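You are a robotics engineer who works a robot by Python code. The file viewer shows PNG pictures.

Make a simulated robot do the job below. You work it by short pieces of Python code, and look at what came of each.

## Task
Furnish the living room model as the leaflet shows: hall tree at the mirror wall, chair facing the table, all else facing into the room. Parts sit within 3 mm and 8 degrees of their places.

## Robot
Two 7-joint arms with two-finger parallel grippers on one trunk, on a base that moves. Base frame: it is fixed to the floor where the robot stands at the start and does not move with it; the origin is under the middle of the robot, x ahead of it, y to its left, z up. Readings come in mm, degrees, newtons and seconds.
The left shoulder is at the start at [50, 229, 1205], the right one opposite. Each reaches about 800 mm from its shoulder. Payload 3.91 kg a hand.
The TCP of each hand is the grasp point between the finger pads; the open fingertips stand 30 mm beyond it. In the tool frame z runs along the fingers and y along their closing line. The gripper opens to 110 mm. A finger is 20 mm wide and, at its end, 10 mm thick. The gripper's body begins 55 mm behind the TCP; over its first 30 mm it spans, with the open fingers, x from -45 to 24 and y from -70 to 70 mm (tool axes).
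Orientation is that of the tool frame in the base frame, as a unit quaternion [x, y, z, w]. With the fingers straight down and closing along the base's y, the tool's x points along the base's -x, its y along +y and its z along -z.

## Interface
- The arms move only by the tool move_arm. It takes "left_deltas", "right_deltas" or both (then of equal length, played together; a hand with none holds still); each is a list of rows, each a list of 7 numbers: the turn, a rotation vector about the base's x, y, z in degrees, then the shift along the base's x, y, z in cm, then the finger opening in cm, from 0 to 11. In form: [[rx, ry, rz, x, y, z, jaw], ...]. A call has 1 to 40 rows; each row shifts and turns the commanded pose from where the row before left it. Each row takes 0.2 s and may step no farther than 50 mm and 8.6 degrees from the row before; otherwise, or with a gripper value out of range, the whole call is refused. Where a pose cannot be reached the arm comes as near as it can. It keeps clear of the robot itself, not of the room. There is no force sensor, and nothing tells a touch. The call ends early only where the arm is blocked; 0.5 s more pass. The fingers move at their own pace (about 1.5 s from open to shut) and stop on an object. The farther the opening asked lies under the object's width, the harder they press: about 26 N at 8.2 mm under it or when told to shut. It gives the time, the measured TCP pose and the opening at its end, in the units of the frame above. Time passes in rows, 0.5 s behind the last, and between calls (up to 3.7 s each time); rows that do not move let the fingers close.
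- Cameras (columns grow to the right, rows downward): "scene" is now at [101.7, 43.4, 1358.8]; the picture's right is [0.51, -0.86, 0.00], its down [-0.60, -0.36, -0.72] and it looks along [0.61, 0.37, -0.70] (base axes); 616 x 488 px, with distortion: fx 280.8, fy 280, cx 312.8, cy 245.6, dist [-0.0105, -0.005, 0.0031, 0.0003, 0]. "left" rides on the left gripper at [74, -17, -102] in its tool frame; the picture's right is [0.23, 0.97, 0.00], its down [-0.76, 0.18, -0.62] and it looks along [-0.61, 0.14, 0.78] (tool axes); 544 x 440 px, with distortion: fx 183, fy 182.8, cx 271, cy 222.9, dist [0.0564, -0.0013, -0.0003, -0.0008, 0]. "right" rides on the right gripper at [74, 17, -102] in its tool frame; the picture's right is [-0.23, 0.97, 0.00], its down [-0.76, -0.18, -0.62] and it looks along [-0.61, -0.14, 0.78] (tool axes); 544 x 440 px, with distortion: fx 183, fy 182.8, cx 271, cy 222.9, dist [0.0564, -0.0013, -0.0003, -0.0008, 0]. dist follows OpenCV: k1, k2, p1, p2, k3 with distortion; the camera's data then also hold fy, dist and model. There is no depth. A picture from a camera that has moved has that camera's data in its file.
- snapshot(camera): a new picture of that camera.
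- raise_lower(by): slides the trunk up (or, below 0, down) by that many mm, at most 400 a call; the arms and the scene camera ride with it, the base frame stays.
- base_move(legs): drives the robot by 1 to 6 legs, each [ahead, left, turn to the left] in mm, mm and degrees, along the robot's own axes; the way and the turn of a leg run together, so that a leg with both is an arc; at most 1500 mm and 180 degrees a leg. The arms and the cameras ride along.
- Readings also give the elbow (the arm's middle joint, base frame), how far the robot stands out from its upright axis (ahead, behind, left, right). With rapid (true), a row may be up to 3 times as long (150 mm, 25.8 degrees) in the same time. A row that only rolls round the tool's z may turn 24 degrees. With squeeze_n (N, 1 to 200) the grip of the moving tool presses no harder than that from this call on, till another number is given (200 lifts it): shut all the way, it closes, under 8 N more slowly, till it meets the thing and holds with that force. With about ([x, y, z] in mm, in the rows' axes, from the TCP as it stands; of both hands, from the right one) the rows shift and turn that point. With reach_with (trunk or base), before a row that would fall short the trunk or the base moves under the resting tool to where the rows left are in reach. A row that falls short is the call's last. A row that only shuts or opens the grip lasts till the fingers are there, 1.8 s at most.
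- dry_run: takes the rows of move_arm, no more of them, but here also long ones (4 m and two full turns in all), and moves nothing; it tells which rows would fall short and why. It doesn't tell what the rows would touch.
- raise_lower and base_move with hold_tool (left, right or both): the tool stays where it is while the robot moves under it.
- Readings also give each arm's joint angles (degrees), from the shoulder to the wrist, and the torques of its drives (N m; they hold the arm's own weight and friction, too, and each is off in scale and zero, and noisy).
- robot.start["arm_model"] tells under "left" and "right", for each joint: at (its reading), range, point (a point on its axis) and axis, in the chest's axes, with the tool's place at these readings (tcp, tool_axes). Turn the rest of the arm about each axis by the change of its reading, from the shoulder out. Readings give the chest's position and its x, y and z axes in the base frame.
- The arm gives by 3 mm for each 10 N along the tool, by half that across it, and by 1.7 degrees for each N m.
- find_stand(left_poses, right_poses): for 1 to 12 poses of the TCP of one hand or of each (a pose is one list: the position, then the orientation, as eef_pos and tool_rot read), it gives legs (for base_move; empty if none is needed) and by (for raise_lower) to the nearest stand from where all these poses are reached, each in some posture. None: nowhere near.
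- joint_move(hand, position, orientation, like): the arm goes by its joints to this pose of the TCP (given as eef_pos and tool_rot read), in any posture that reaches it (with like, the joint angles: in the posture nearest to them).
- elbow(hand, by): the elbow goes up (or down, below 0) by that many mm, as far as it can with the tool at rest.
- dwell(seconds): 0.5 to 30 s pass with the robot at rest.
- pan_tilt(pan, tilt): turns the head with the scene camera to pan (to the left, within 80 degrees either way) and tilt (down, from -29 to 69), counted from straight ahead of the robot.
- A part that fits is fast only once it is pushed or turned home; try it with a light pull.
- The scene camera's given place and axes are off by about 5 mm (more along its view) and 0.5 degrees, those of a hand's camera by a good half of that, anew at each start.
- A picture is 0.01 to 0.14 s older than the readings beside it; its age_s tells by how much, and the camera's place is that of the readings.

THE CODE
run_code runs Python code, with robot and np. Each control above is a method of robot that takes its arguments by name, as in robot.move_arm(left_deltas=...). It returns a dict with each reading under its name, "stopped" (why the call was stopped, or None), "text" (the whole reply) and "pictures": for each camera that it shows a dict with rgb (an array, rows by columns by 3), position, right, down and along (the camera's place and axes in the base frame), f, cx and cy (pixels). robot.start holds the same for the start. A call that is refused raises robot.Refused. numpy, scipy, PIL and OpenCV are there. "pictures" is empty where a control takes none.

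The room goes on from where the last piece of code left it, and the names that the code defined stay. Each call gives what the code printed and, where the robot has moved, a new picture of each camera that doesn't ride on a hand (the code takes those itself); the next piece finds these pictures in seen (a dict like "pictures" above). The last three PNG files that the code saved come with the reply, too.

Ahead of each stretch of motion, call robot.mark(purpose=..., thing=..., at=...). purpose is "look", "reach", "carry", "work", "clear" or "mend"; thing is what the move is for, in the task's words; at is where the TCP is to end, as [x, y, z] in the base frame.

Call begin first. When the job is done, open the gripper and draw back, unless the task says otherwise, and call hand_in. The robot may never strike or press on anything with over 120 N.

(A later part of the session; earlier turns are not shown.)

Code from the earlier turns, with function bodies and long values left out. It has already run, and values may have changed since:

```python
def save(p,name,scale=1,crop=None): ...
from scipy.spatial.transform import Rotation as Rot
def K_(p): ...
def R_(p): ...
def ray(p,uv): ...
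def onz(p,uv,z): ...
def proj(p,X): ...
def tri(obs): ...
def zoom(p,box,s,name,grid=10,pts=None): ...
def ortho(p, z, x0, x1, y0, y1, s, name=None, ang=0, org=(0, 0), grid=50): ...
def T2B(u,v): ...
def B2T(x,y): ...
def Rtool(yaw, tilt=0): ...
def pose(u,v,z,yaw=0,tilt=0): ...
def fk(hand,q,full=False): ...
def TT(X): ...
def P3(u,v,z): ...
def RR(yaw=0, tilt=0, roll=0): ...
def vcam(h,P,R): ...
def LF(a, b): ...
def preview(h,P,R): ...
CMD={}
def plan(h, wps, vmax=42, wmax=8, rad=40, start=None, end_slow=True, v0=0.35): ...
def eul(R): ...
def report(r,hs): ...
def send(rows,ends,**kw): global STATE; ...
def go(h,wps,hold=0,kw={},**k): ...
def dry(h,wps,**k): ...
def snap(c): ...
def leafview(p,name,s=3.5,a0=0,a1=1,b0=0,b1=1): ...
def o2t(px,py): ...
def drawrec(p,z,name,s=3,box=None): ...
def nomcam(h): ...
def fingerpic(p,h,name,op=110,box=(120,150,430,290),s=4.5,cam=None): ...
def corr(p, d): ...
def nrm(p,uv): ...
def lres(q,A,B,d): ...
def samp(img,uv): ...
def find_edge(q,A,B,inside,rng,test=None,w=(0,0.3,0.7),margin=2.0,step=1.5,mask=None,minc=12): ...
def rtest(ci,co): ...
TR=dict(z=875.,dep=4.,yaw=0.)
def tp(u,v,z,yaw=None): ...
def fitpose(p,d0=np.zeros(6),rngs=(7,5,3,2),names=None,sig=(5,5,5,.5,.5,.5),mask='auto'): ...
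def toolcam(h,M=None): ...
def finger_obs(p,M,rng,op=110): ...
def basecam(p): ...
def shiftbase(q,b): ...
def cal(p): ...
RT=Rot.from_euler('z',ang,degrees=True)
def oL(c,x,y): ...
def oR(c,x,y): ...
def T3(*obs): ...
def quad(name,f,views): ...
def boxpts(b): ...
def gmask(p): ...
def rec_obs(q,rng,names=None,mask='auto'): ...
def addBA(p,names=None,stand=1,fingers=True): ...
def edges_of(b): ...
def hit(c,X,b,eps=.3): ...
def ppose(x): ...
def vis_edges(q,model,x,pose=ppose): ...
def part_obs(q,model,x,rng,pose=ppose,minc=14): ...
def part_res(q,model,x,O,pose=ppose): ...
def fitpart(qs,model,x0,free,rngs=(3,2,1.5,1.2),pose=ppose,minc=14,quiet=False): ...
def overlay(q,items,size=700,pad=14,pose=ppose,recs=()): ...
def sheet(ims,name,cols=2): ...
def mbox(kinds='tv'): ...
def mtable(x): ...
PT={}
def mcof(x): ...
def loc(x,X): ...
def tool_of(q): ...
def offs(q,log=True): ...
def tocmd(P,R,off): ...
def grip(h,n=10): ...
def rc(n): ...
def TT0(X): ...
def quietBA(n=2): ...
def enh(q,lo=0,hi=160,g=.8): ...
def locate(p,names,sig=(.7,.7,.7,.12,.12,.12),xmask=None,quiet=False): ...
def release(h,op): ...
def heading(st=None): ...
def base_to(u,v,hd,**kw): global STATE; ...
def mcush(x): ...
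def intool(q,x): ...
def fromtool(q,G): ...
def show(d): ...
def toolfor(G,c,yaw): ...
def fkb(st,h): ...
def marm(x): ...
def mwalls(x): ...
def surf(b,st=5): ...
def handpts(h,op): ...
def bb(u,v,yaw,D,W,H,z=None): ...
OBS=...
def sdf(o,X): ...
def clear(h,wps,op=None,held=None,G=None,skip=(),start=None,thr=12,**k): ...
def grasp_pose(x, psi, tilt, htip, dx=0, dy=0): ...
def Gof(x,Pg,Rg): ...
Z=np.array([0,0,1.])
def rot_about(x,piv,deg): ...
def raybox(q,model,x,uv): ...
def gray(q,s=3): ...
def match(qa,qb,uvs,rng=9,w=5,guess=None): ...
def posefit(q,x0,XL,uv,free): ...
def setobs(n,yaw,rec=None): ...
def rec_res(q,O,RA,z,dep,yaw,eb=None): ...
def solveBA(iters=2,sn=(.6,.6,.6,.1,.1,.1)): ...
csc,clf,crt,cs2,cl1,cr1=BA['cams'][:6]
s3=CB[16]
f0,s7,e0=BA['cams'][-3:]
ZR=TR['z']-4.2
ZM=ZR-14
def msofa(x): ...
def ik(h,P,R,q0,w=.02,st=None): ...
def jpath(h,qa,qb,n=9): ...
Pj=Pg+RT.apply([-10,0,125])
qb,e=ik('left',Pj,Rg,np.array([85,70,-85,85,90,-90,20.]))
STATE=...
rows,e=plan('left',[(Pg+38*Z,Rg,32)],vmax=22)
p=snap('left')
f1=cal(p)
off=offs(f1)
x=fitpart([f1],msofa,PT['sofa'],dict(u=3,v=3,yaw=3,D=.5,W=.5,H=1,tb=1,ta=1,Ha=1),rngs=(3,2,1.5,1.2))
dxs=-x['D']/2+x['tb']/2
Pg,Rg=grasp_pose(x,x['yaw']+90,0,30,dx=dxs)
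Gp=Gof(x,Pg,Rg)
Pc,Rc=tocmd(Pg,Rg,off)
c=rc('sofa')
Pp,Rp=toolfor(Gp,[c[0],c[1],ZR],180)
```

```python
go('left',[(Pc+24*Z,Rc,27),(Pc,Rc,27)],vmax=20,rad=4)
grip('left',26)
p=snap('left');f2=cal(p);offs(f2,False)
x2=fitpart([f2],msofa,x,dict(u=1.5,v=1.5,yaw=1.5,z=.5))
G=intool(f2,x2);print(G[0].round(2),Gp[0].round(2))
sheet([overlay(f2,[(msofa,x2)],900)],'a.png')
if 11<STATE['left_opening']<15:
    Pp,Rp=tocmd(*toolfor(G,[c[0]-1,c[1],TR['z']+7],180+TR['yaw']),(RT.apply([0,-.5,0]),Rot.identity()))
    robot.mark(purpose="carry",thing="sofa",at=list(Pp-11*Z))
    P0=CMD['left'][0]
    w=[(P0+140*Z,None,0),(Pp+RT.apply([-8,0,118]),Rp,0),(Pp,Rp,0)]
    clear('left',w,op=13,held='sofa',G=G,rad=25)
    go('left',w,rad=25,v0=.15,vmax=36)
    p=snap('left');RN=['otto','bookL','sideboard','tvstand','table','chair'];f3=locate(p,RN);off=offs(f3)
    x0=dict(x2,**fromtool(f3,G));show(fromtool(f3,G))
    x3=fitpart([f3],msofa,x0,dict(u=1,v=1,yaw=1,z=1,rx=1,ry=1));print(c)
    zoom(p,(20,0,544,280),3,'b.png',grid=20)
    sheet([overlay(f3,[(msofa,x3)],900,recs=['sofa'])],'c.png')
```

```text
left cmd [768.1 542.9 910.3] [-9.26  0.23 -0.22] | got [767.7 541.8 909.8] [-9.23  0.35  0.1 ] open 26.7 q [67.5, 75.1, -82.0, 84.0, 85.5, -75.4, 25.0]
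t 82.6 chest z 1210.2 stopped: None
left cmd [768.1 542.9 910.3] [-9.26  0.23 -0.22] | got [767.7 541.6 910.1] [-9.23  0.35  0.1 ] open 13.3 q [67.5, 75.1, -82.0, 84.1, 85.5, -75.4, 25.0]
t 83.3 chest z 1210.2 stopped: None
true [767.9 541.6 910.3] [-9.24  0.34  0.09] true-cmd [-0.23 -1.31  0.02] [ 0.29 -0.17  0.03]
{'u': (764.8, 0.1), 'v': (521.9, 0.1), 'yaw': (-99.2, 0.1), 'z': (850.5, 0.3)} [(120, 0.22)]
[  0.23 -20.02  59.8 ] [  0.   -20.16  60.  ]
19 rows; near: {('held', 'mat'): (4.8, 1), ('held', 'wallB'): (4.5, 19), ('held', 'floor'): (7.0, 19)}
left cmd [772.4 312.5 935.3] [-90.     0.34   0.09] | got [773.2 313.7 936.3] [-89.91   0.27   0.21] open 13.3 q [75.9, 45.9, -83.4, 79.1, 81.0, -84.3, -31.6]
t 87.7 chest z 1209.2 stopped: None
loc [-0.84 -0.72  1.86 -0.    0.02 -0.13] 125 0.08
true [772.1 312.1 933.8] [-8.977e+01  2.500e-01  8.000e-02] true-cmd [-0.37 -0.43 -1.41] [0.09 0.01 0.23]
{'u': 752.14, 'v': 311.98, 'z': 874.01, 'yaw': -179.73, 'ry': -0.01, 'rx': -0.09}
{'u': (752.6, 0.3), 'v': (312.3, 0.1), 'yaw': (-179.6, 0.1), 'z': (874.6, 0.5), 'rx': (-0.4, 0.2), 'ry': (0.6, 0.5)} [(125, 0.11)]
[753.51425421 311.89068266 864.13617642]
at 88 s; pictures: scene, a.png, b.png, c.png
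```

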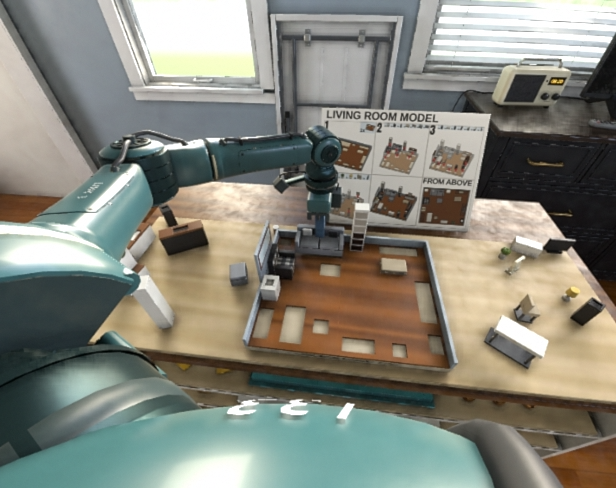

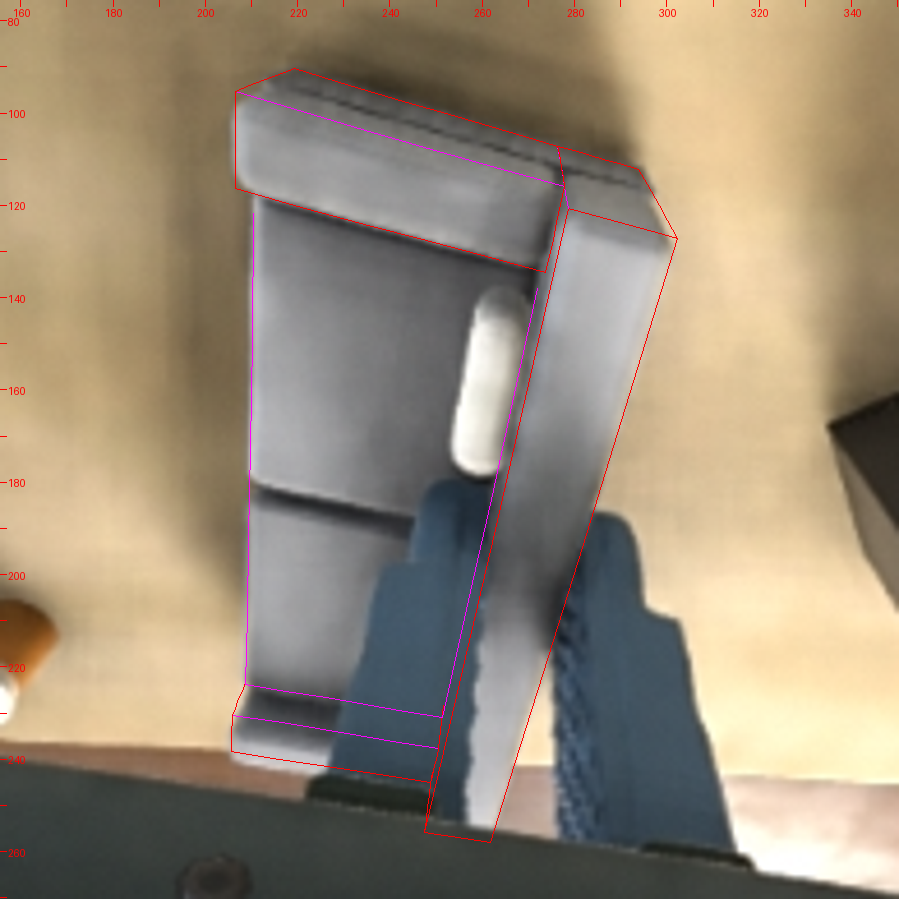

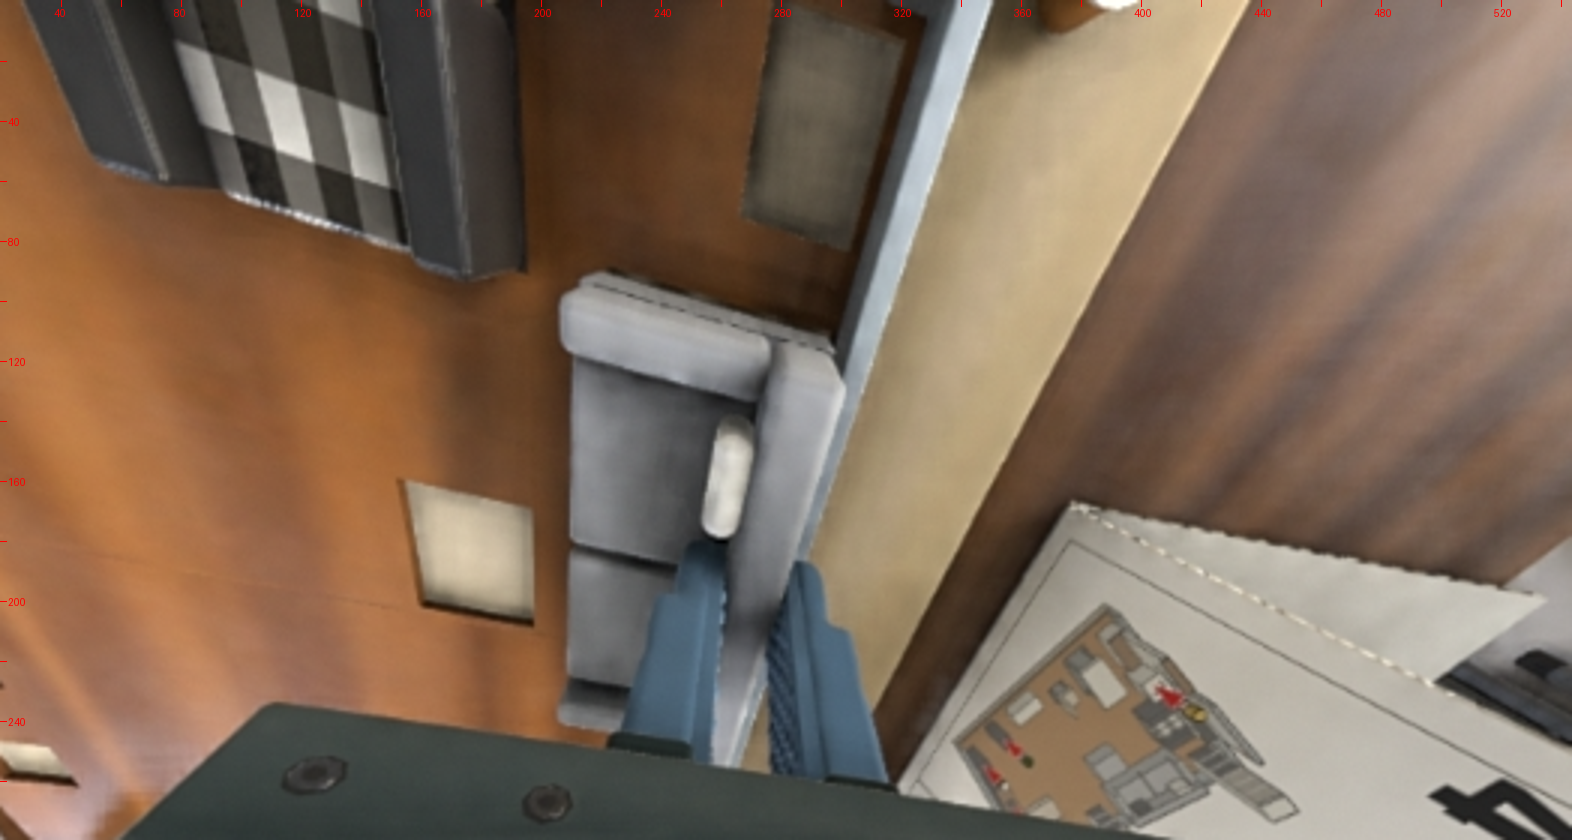

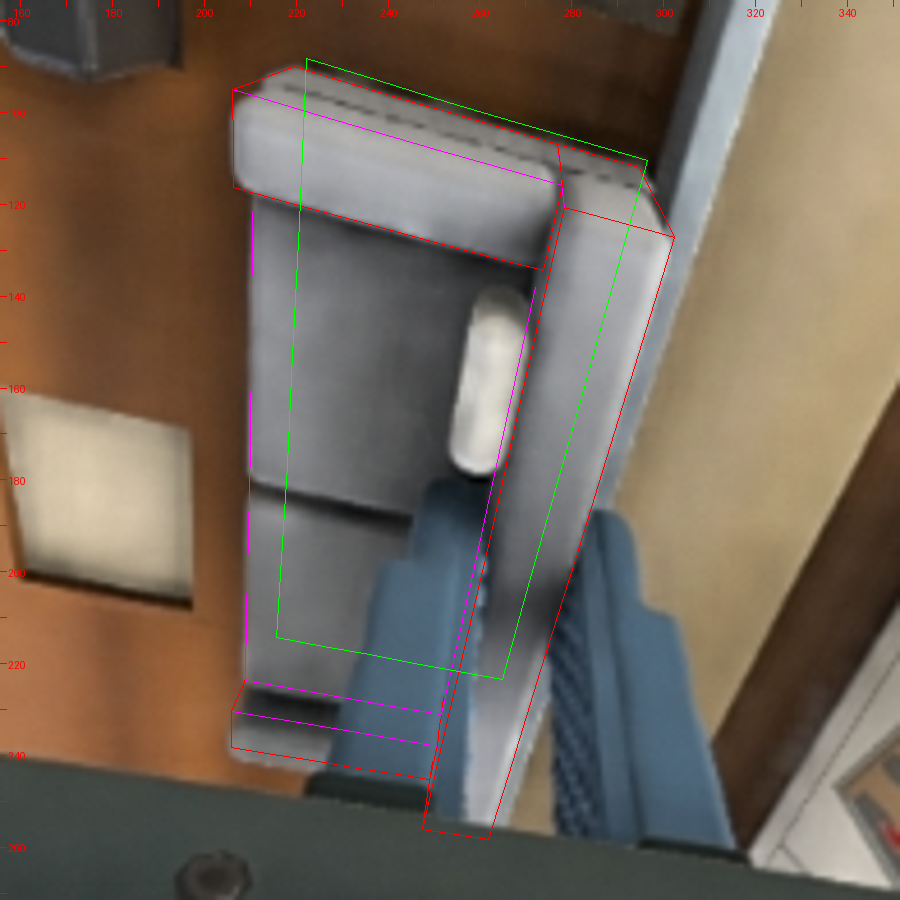

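```python
def insert(h,xcur,c,yaw,extra=(0,0,0),rim=None,vmax=4):
    # rigid move that takes the part's foot from xcur to c; sideways part done above the rim
    P0,R0,_=CMD[h];foot=P3(xcur['u'],xcur['v'],xcur['z']);dy=(yaw-xcur['yaw']+180)%360-180;dR=Rot.from_euler('z',dy,degrees=True)
    tgt=P3(*(np.array(c)+extra));Pt=tgt+dR.apply(P0-foot)
    print('move',RT.inv().apply(tgt-foot).round(2),'yaw',round(dy,2))
    go(h,[(Pt+(rim or 6.0)*Z,dR*R0,0),(Pt,None,0)],vmax=vmax,rad=.7)
xc=dict(x3,u=752.35,v=311.8,z=874.2,yaw=180.3)
insert('left',xc,[c[0],c[1],ZR],180+TR['yaw'])
p=snap('left');f4=locate(p,RN);off=offs(f4);show(fromtool(f4,G));print(c)
x4=dict(x2,**fromtool(f4,G))
print(match(f3,p,[(262,140),(212,183),(260,176),(275,133),(210,116)],rng=4).round(2))
sheet([overlay(f4,[(msofa,x4)],900,recs=['sofa']),zoom(f4,(195,75,315,145),7,'/tmp/t.jpg')],'a.png')
```

```text
move [ 1.16  0.09 -9.98] yaw -0.26
left cmd [773.6 312.5 925.3] [-9.026e+01  3.400e-01  9.000e-02] | got [774.1 313.7 924.2] [-90.23   0.27   0.21] open 13.3 q [74.9, 45.6, -83.6, 78.3, 80.6, -83.2, -32.5]
t 89.0 chest z 1209.1 stopped: None
loc [-1.05 -0.69  0.62  0.   -0.04 -0.14] 127 0.1
true [773.  312.6 924.1] [-90.15   0.3    0.15] true-cmd [-0.59  0.06 -1.21] [ 0.04 -0.05  0.11]
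{'u': 753.15, 'v': 312.55, 'z': 864.21, 'yaw': 179.89, 'ry': 0.05, 'rx': -0.04}
[753.51425421 311.89068266 864.13617642]
[[0.   0.   0.99]
 [0.   0.33 0.99]
 [0.   0.   1.  ]
 [0.   0.   0.99]
 [0.   0.33 1.  ]]
at 89 s; pictures: scene, a.png
```

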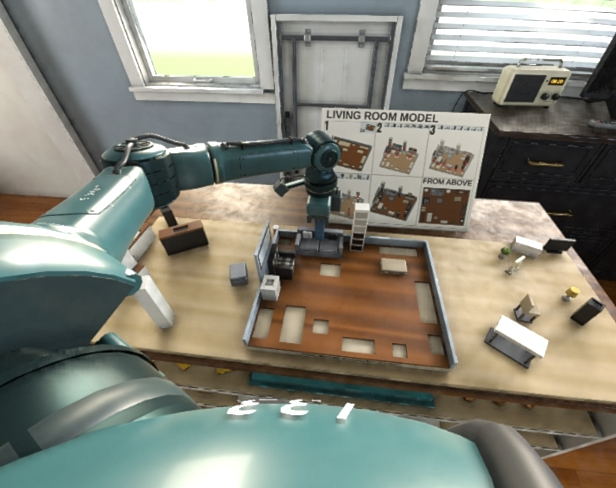

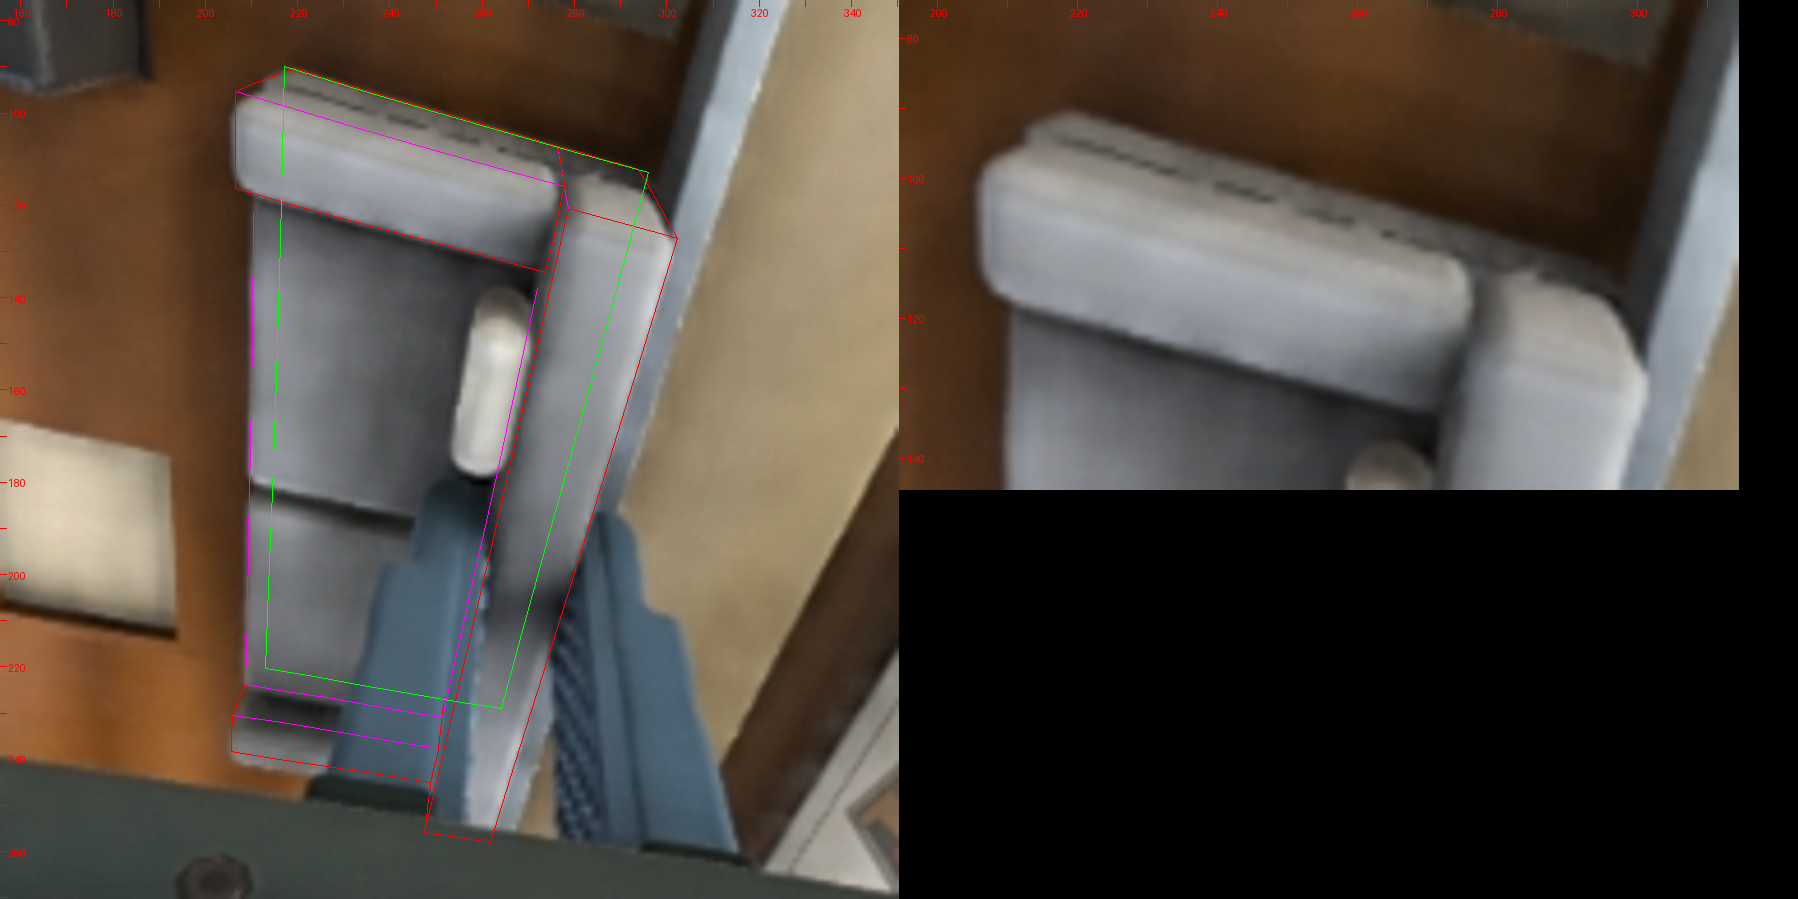

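```python
ZR=TR['z']-4.2
setobs('sofa',180)
x=PT['otto']
Pg,Rg=grasp_pose(x,x['yaw'],15,12);Gp=Gof(x,Pg,Rg)
c=rc('otto');Pp,Rp=toolfor(Gp,[c[0],c[1],ZR],0)
P0=CMD['left'][0]
w1=[(P0+105*Z,None,28),(Pg+RT.apply([0,5,135]),Rg,60),(Pg+38*Z,Rg,60)]
e=clear('left',w1+[(Pg,Rg,58)],rad=35,skip=['sofa'])
w2=[(Pg+150*Z,Rg,0),(Pp+RT.apply([-10,0,130]),Rp,0),(Pp+10*Z,Rp,0)]
clear('left',w2,op=44,held='otto',G=Gp,start=e,rad=30)
clear('left',[(Pp+90*Z,Rp,56)],start=[Pp,Rp,56])
r=dry('left',w1+[(Pg,Rg,58)]+w2)
```

```text
13 rows; near: {('finger', 'wallB'): (11.1, 1), ('finger', 'otto'): (7.2, 12), ('finger', 'mat'): (9.4, 13)}
18 rows; near: {('held', 'mat'): (4.7, 1), ('held', 'floor'): (5.8, 18)}
5 rows; near: {('finger', 'floor'): (9.1, 1)}
27 every row is in reach
at 89 s; pictures: scene
```

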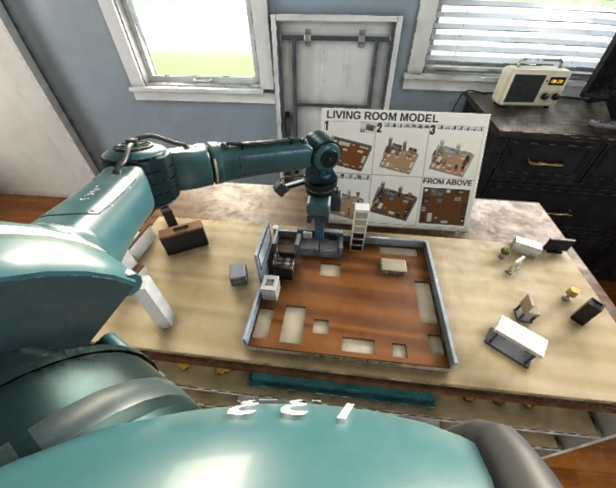

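```python
w1=[(P0+112*Z,None,28),(Pg+RT.apply([0,12,145]),Rg,60),(Pg+38*Z,Rg,60)]
clear('left',w1,rad=35,skip=['sofa'],thr=35)
robot.mark(purpose="clear",thing="sofa",at=list(P0+112*Z))
release('left',27)
robot.mark(purpose="reach",thing="ottoman",at=list(Pg))
go('left',w1,rad=35)
p=snap('left');g1=cal(p);off=offs(g1)
zoom(p,(20,0,544,280),3,'a.png',grid=20)
x=fitpart([g1],mbox('tvb'),PT['otto'],dict(u=3,v=3,yaw=3,D=.5,W=.5,H=1))
sheet([overlay(g1,[(mbox('tvb'),x)],900)],'b.png')
```

```text
13 rows; near: {('finger', 'floor'): (31.3, 1), ('finger', 'wallB'): (10.9, 1), ('body', 'bookR'): (30.8, 1), ('finger', 'mirror'): (31.2, 7), ('cam', 'bookL'): (22.8, 13), ('finger', 'otto'): (20.9, 13), ('body', 'mirror'): (34.6, 13)}
left cmd [773.6 312.5 925.3] [-9.026e+01  3.400e-01  9.000e-02] | got [774.3 313.8 924.3] [-90.23   0.27   0.21] open 27.3 q [74.9, 45.6, -83.5, 78.3, 80.6, -83.2, -32.5]
t 89.6 chest z 1209.2 stopped: None
left cmd [653.1 494.3 929.2] [-71.17  15.     0.  ] | got [653.7 493.4 928.5] [-71.3   14.85   0.23] open 60.2 q [64.5, 93.7, -84.8, 117.0, 88.2, -57.5, -24.2]
t 92.7 chest z 1208.7 stopped: None
true [653.7 492.7 928.3] [-71.28  14.88   0.2 ] true-cmd [ 0.53 -1.52 -0.89] [ 0.17 -0.14 -0.05]
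{'u': (656.1, 0.1), 'v': (485.7, 0.2), 'yaw': (-71.3, 0.4), 'D': (35.6, 0.4), 'W': (43.7, 0.2), 'H': (27.2, 0.4)} [(110, 0.13)]
at 93 s; pictures: scene, a.png, b.png
```

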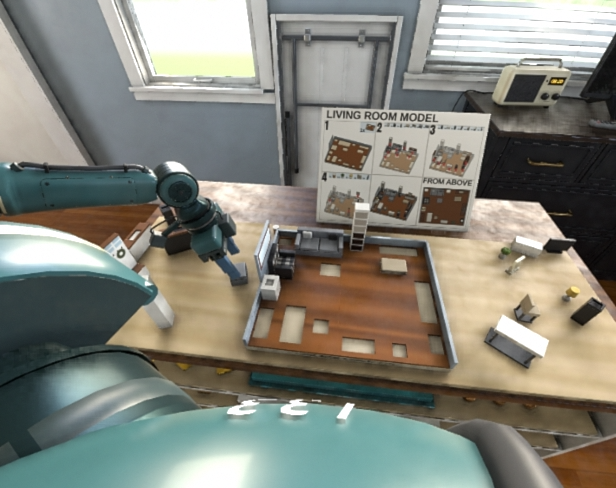

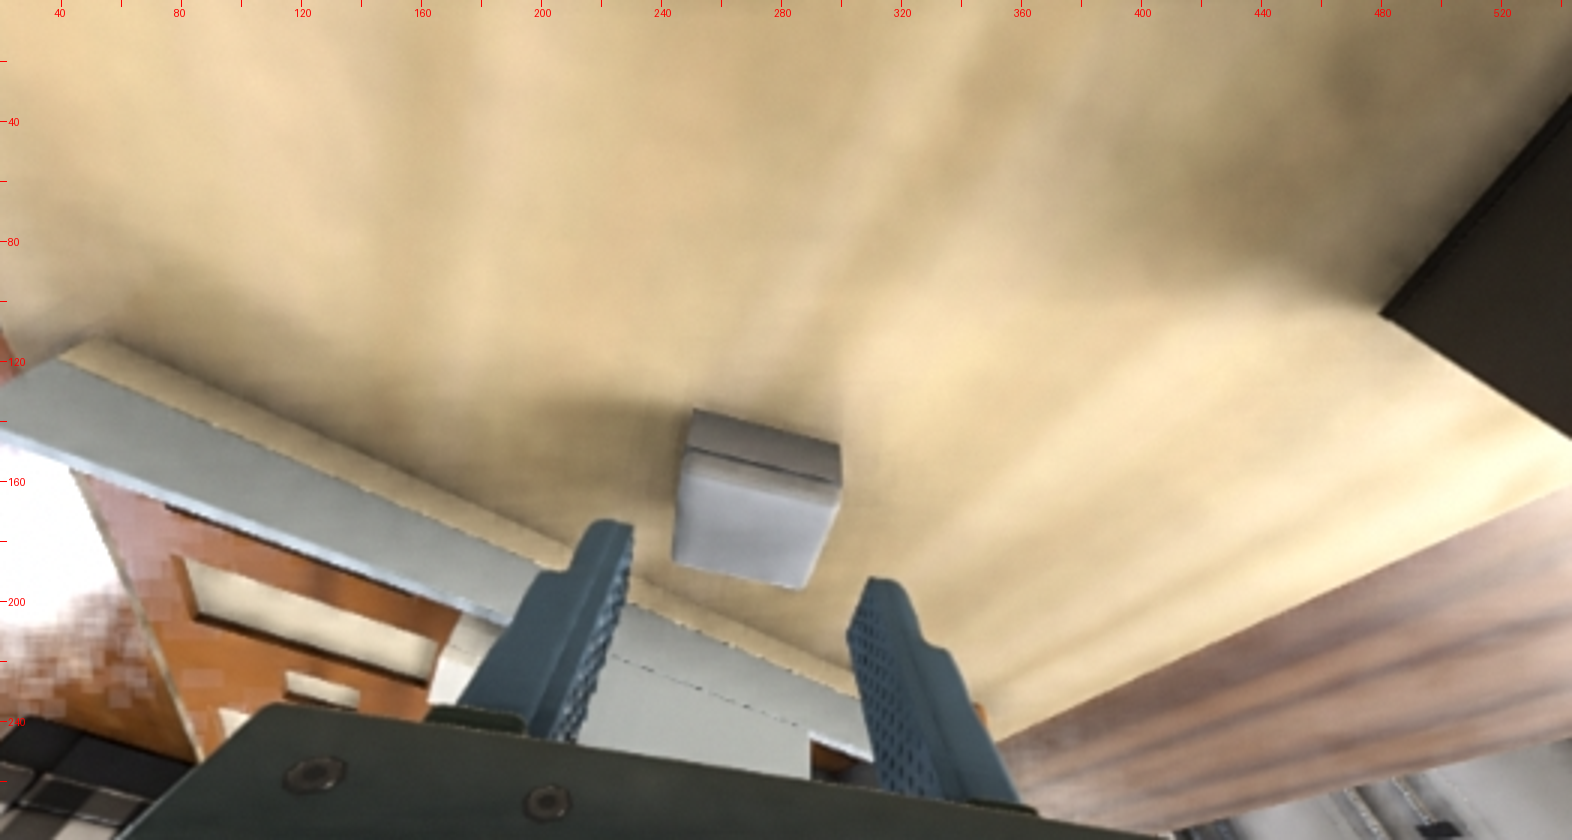

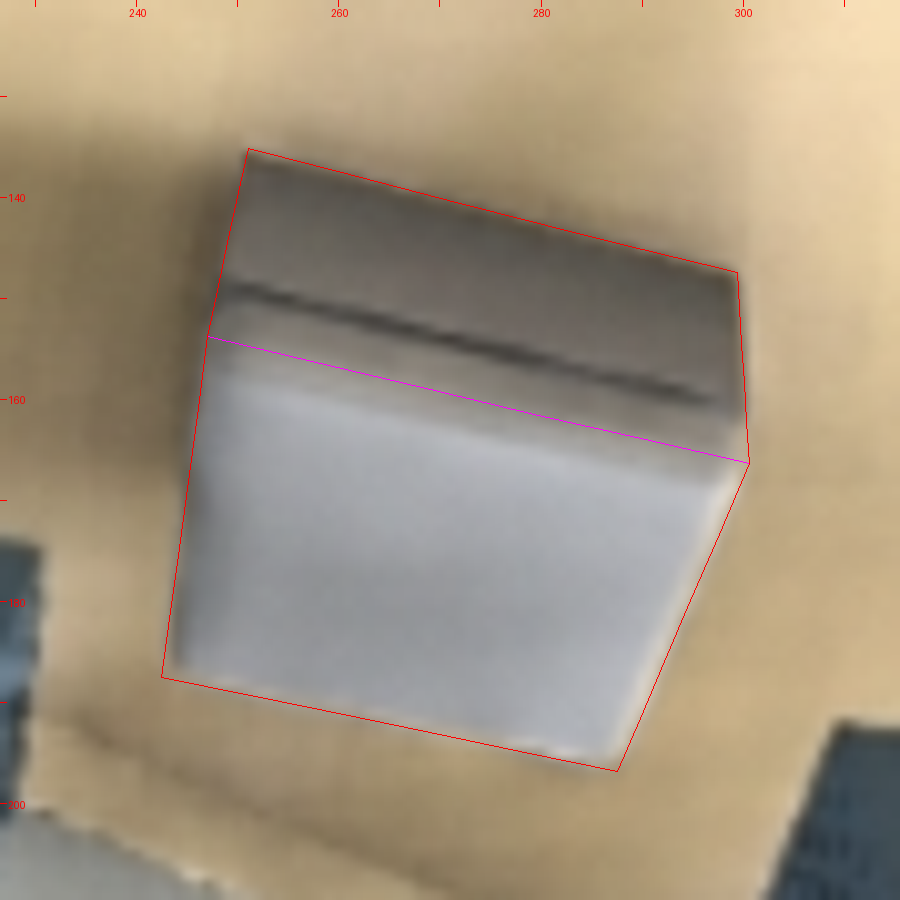

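```python
x=fitpart([g1],mbox('tvb'),dict(x,D=36),dict(u=3,v=3,yaw=3,W=.5,H=1));PT['otto']=x
Pg,Rg=grasp_pose(x,x['yaw'],15,12);Gp=Gof(x,Pg,Rg);Pc,Rc=tocmd(Pg,Rg,off)
go('left',[(Pc+26*Z,Rc,58),(Pc,Rc,58)],vmax=20,rad=4)
grip('left',24)
p=snap('left');g2=cal(p);offs(g2,False)
x2=fitpart([g2],mbox('tvb'),x,dict(u=1.5,v=1.5,yaw=1.5,z=.5))
G=intool(g2,x2);print(G[0].round(2),Gp[0].round(2))
ims=[overlay(g2,[(mbox('tvb'),x2)],700)]
if 41<STATE['left_opening']<46:
    c=rc('otto')
    Pp,Rp=tocmd(*toolfor(G,[c[0],c[1],TR['z']+6.5],TR['yaw']),(RT.apply([0,-.5,-.8]),Rot.identity()))
    robot.mark(purpose="carry",thing="ottoman",at=list(Pp-10*Z))
    P0=CMD['left'][0]
    w=[(P0+RT.apply([0,8,160]),None,0),(Pp+RT.apply([-10,10,135]),Rp,0),(Pp,Rp,0)]
    clear('left',w,op=44,held='otto',G=G,rad=30,thr=25)
    go('left',w,rad=30,v0=.15)
    p=snap('left');RN=['bookL','sideboard','tvstand','table','chair'];g3=locate(p,RN);off=offs(g3)
    x0=dict(x2,**fromtool(g3,G));show(fromtool(g3,G))
    x3=fitpart([g3],mbox('tvb'),x0,dict(u=1,v=1,yaw=1,z=1));print(c)
    zoom(p,(20,0,544,280),3,'b.png',grid=20)
    ims+=[overlay(g3,[(mbox('tvb'),x3)],700,recs=['otto']),zoom(g3,(230,145,320,225),7.7,'/tmp/t.jpg')]
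sheet(ims,'a.png')
```

```text
{'u': (656.2, 0.1), 'v': (485.5, 0.1), 'yaw': (-71.3, 0.3), 'W': (43.8, 0.2), 'H': (26.8, 0.2)} [(110, 0.13)]
left cmd [653.2 494.4 892.1] [-71.19  15.12  -0.2 ] | got [652.5 494.7 891.8] [-71.16  14.75  -0.35] open 57.6 q [60.8, 90.9, -87.6, 113.8, 85.9, -51.9, -24.4]
t 94.0 chest z 1208.7 stopped: None
left cmd [653.2 494.4 892.1] [-71.19  15.12  -0.2 ] | got [654.  493.1 892. ] [-71.1   15.34  -0.45] open 43.1 q [60.8, 91.2, -87.5, 113.8, 86.4, -51.5, -24.9]
t 95.2 chest z 1208.7 stopped: None
true [653.6 493.1 893.1] [-71.11  15.32  -0.41] true-cmd [ 0.43 -1.29  1.04] [-0.26  0.13  0.03]
{'u': (656.6, 0.2), 'v': (485.1, 0.2), 'yaw': (-70.9, 0.4), 'z': (851.5, 0.3)} [(70, 0.2)]
[ 2.78  0.5  42.45] [ 3.11 -0.   41.59]
18 rows; near: {('finger', 'mat'): (15.1, 1), ('cam', 'bookL'): (23.0, 1), ('held', 'mat'): (4.9, 1), ('held', 'sofa'): (20.5, 18), ('held', 'floor'): (7.3, 18), ('finger', 'floor'): (17.2, 18)}
left cmd [680.  281.3 917.4] [-0.17 15.32 -0.41] | got [680.6 282.5 917.8] [-0.15 15.22 -0.62] open 43.0 q [71.6, 49.8, -87.0, 109.6, 59.8, -82.0, 87.0]
t 99.4 chest z 1206.1 stopped: None
loc [ 0.07 -0.36 -0.02  0.03 -0.04  0.04] 56 0.11
true [680.3 281.  918. ] [-0.3  15.2  -0.58] true-cmd [ 0.35 -0.38  0.58] [-0.16  0.12 -0.17]
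{'u': 688.77, 'v': 281.0, 'z': 876.28, 'yaw': -0.13, 'ry': 0.12, 'rx': -0.16}
{'u': (688.6, 0.4), 'v': (280.6, 0.2), 'yaw': (-0.2, 0.5), 'z': (876.5, 0.3)} [(50, 0.12)]
[688.51371257 281.01924786 864.13617642]
at 99 s; pictures: scene, b.png, a.png
```

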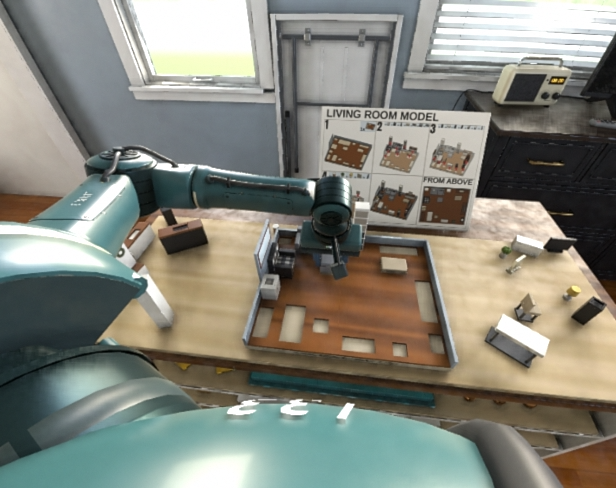

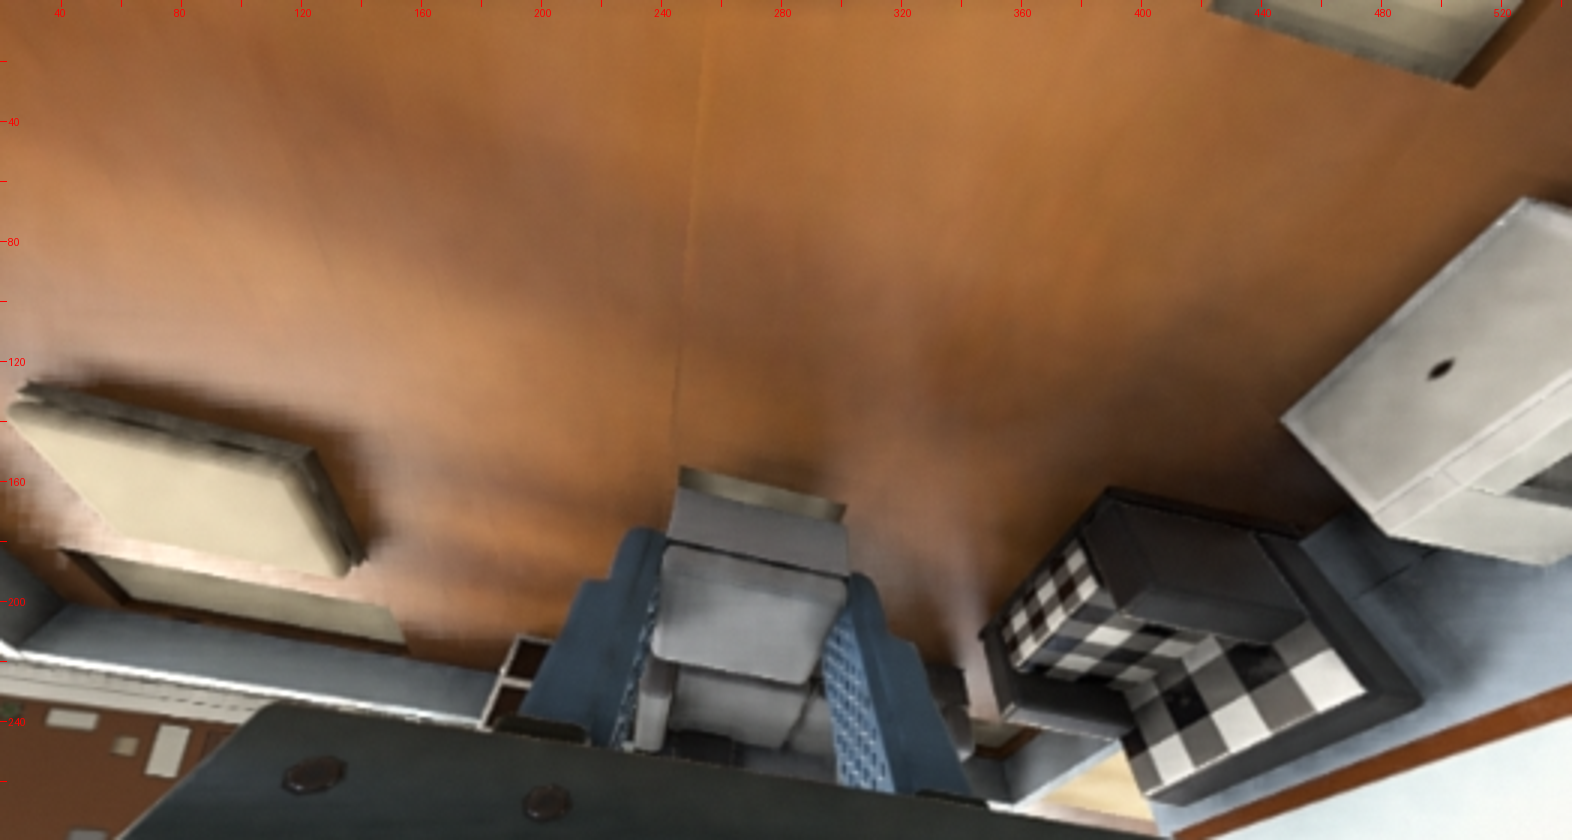

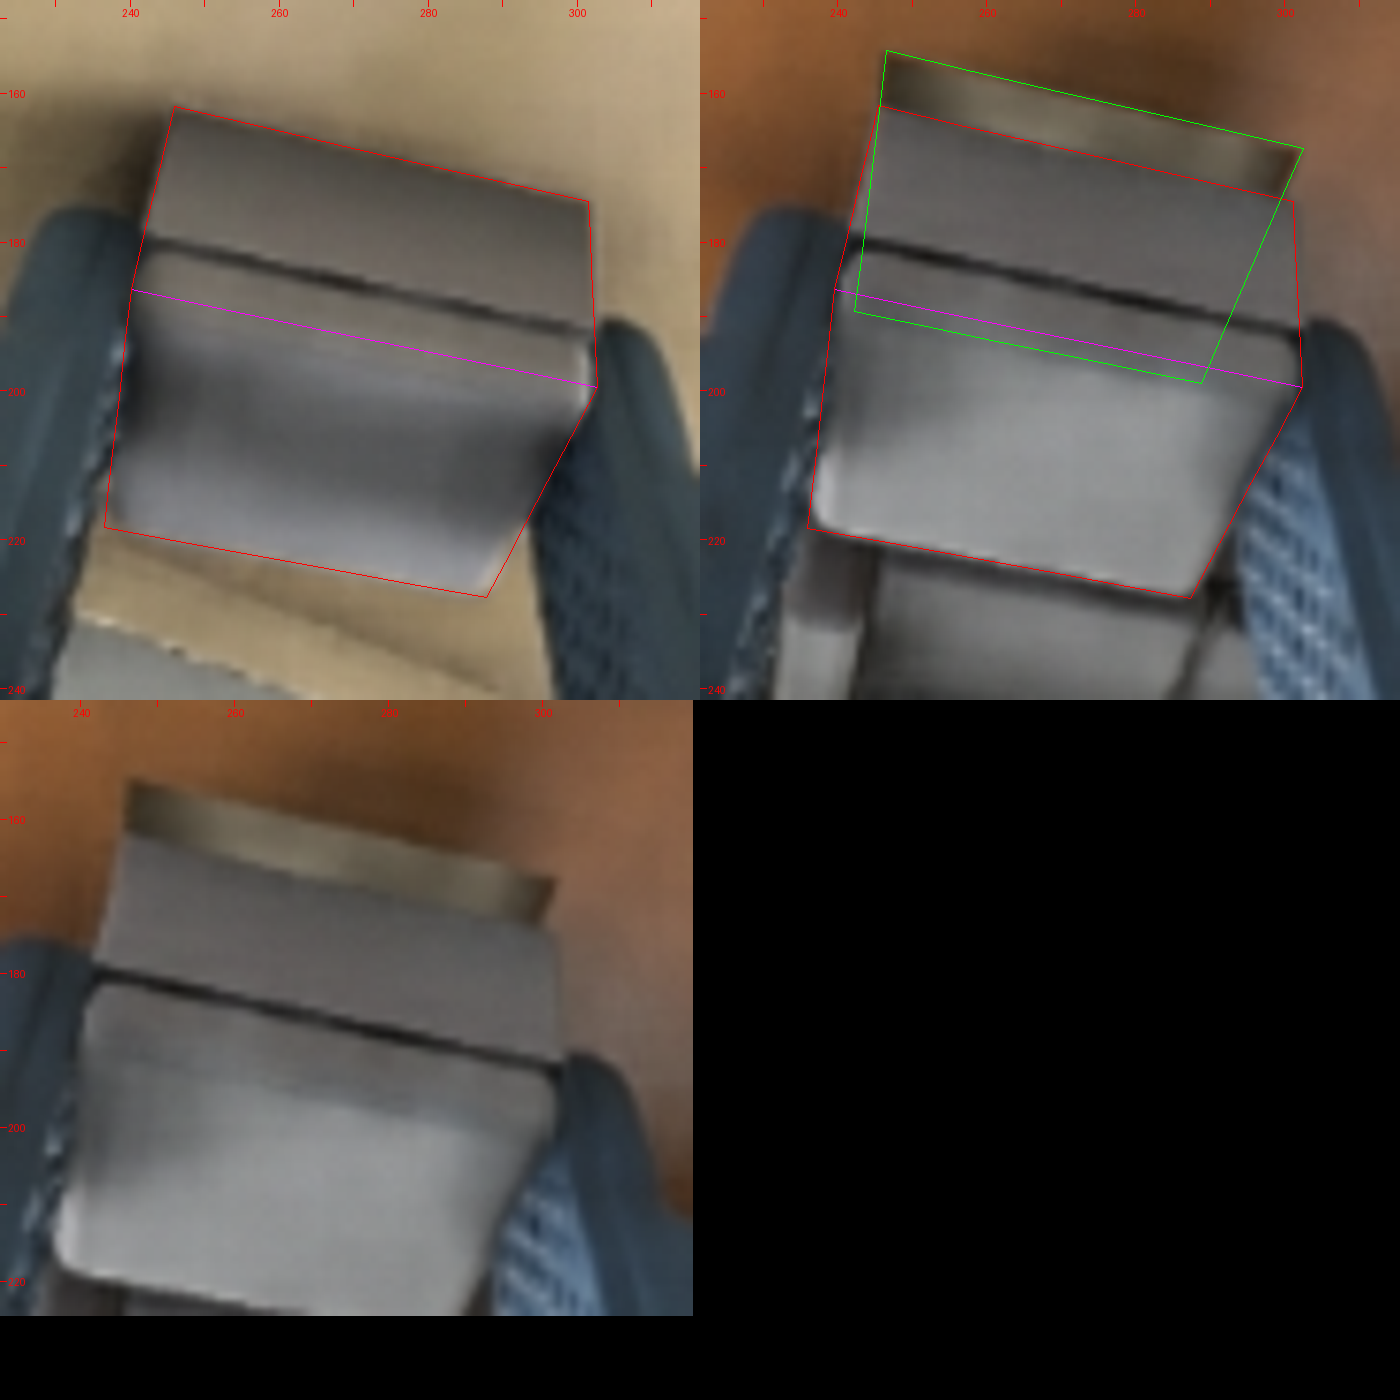

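```python
insert('left',dict(x3,u=688.55,v=280.8,z=876.4),[688.75,280.5,ZR],TR['yaw'],vmax=5)
p=snap('left');g4=locate(p,RN);off=offs(g4);show(fromtool(g4,G));print(c)
x4=dict(x2,**fromtool(g4,G))
print(match(g3,p,[(243,180),(300,192),(240,216),(288,225)],rng=4).round(2))
sheet([overlay(g4,[(mbox('tvb'),x4)],700,recs=['otto']),zoom(g4,(230,145,320,225),7.7,'/tmp/t.jpg')],'a.png')
```

```text
move [  0.2   -0.3  -12.18] yaw 0.28
left cmd [680.2 281.  905.2] [ 0.11 15.32 -0.41] | got [679.4 280.4 905.3] [ 0.2  15.24 -0.55] open 43.0 q [70.3, 49.4, -87.4, 108.7, 58.4, -81.0, 87.6]
t 100.7 chest z 1206.2 stopped: None
loc [ 0.47  0.05  0.36 -0.01  0.09  0.01] 49 0.07
true [680.2 280.7 906.2] [ 0.25 15.28 -0.46] true-cmd [ 0.04 -0.29  1.01] [-0.04  0.05  0.13]
{'u': 688.72, 'v': 280.92, 'z': 864.54, 'yaw': 0.45, 'ry': 0.05, 'rx': -0.04}
[688.51371257 281.01924786 864.13617642]
[[-0.33 -0.33  0.82]
 [ 0.    0.    0.98]
 [ 0.    0.    0.98]
 [ 0.    0.    0.95]]
at 101 s; pictures: scene, a.png
```

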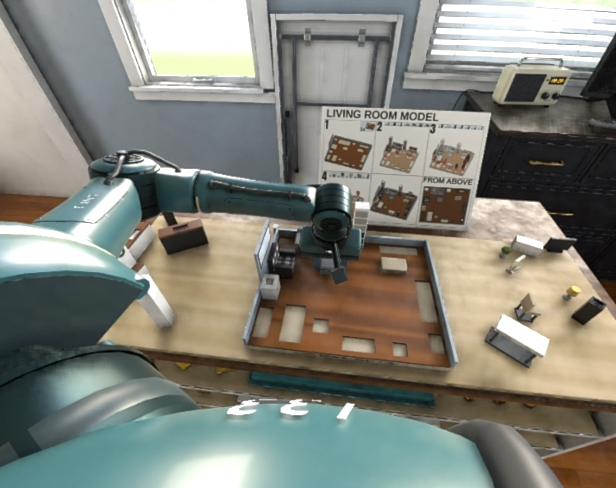

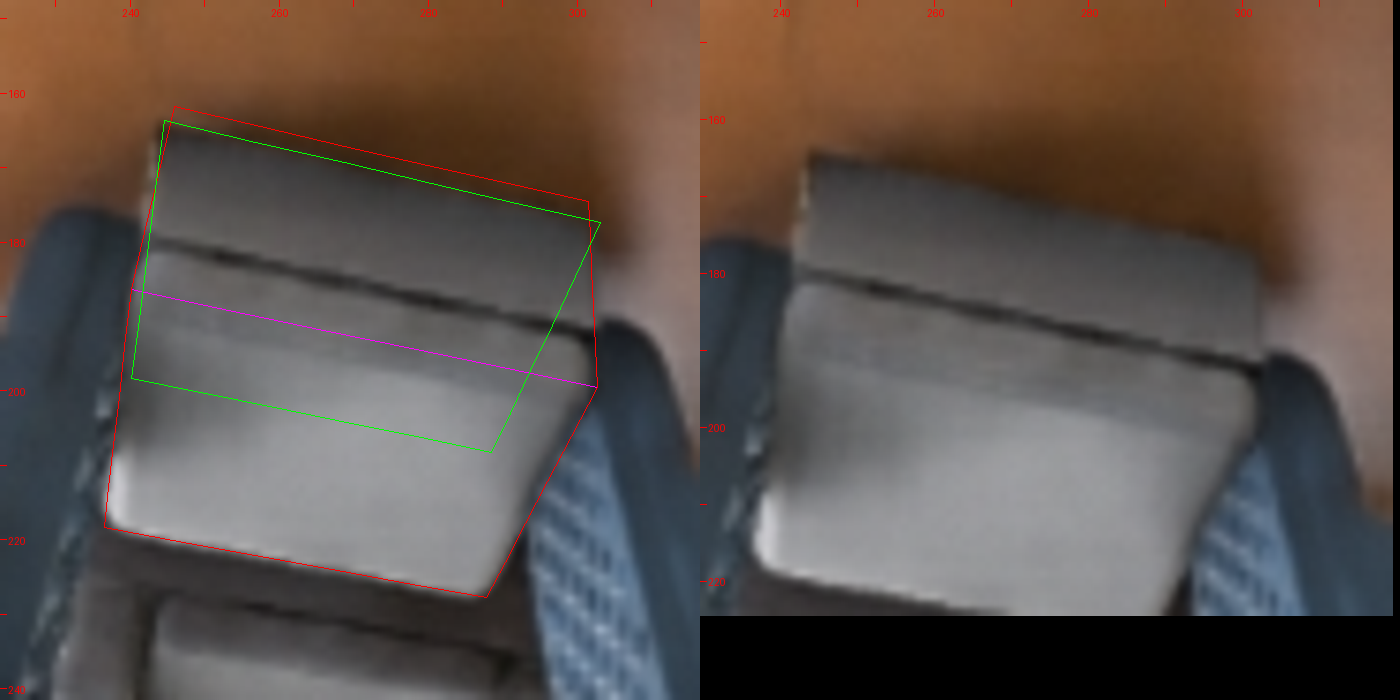

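```python
setobs('otto',0)
def mhall(x):
    D,W=x['D'],x['W']
    return [((-D/2,D/2,-W/2,W/2,0,x['Hb']),'Tvb'),((-D/2,-D/2+x['tp'],-W/2,W/2,x['Hb'],x['H']-x['hc']),'v'),((-D/2,-D/2+x['tc'],-W/2,W/2,x['H']-x['hc'],x['H']),'tbv')]
PT['hall']=fitpart([f0,cs2,cl1,clf,s3],mhall,dict(u=608,v=716,z=ZM,yaw=-100,D=27.5,W=63.5,Hb=31,H=124,tp=5,tc=11,hc=3),dict(u=4,v=4,yaw=3,D=.5,W=.5,Hb=3,H=3,tp=1,tc=2),rngs=(4,3,2,1.5))
sheet([overlay(q,[(mhall,PT['hall'])],700,pad=8) for q in (f0,cs2,cl1,clf)],'a.png')
x=PT['hall'];OBS['hall']=bb(x['u'],x['v'],x['yaw'],x['D'],x['W'],x['H'])
x=PT['sideboard']
Pg,Rg=grasp_pose(x,x['yaw']-90,0,29.5);Gp=Gof(x,Pg,Rg)
c=rc('sideboard');Pp,Rp=toolfor(Gp,[c[0],c[1],ZR],180)
P0=CMD['left'][0]
w1=[(P0+RT.apply([-10,0,135]),None,58),(Pg+RT.apply([0,-20,135]),Rg,44),(Pg+38*Z,Rg,44)]
e=clear('left',w1+[(Pg,Rg,42)],rad=35,thr=25)
w2=[(Pg+150*Z,Rg,0),(P3(680,420,1075),RR(45),0),(P3(700,150,1040),RR(88),0),(Pp+RT.apply([-8,0,50]),Rp,0),(Pp+10*Z,Rp,0)]
clear('left',w2,op=27,held='sideboard',G=Gp,start=e,rad=30,thr=25)
r=dry('left',w1+[(Pg,Rg,58)]+w2+[(Pp,Rp,0)])
```

```text
{'u': (614.3, 0.2), 'v': (719.4, 0.2), 'yaw': (-99.5, 0.3), 'D': (27.2, 0.3), 'W': (63.5, 0.2), 'Hb': (29.9, 0.4), 'H': (126.3, 0.2), 'tp': (6.8, 0.5), 'tc': (11.5, 0.2)} [(193, 0.18), (143, 0.22), (96, 0.15), (127, 0.22), (112, 0.15)]
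20 rows; near: {('finger', 'floor'): (9.7, 1), ('finger', 'otto'): (7.0, 1), ('finger', 'sideboard'): (7.7, 19), ('cam', 'hall'): (19.2, 20)}
24 rows; near: {('cam', 'hall'): (24.0, 1), ('held', 'mat'): (4.8, 1), ('held', 'wallB'): (3.6, 24), ('held', 'wallR'): (18.0, 23), ('held', 'floor'): (5.8, 24), ('held', 'coffee'): (22.4, 24), ('finger', 'wallB'): (14.8, 24)}
40 every row is in reach
at 101 s; pictures: scene, a.png
```

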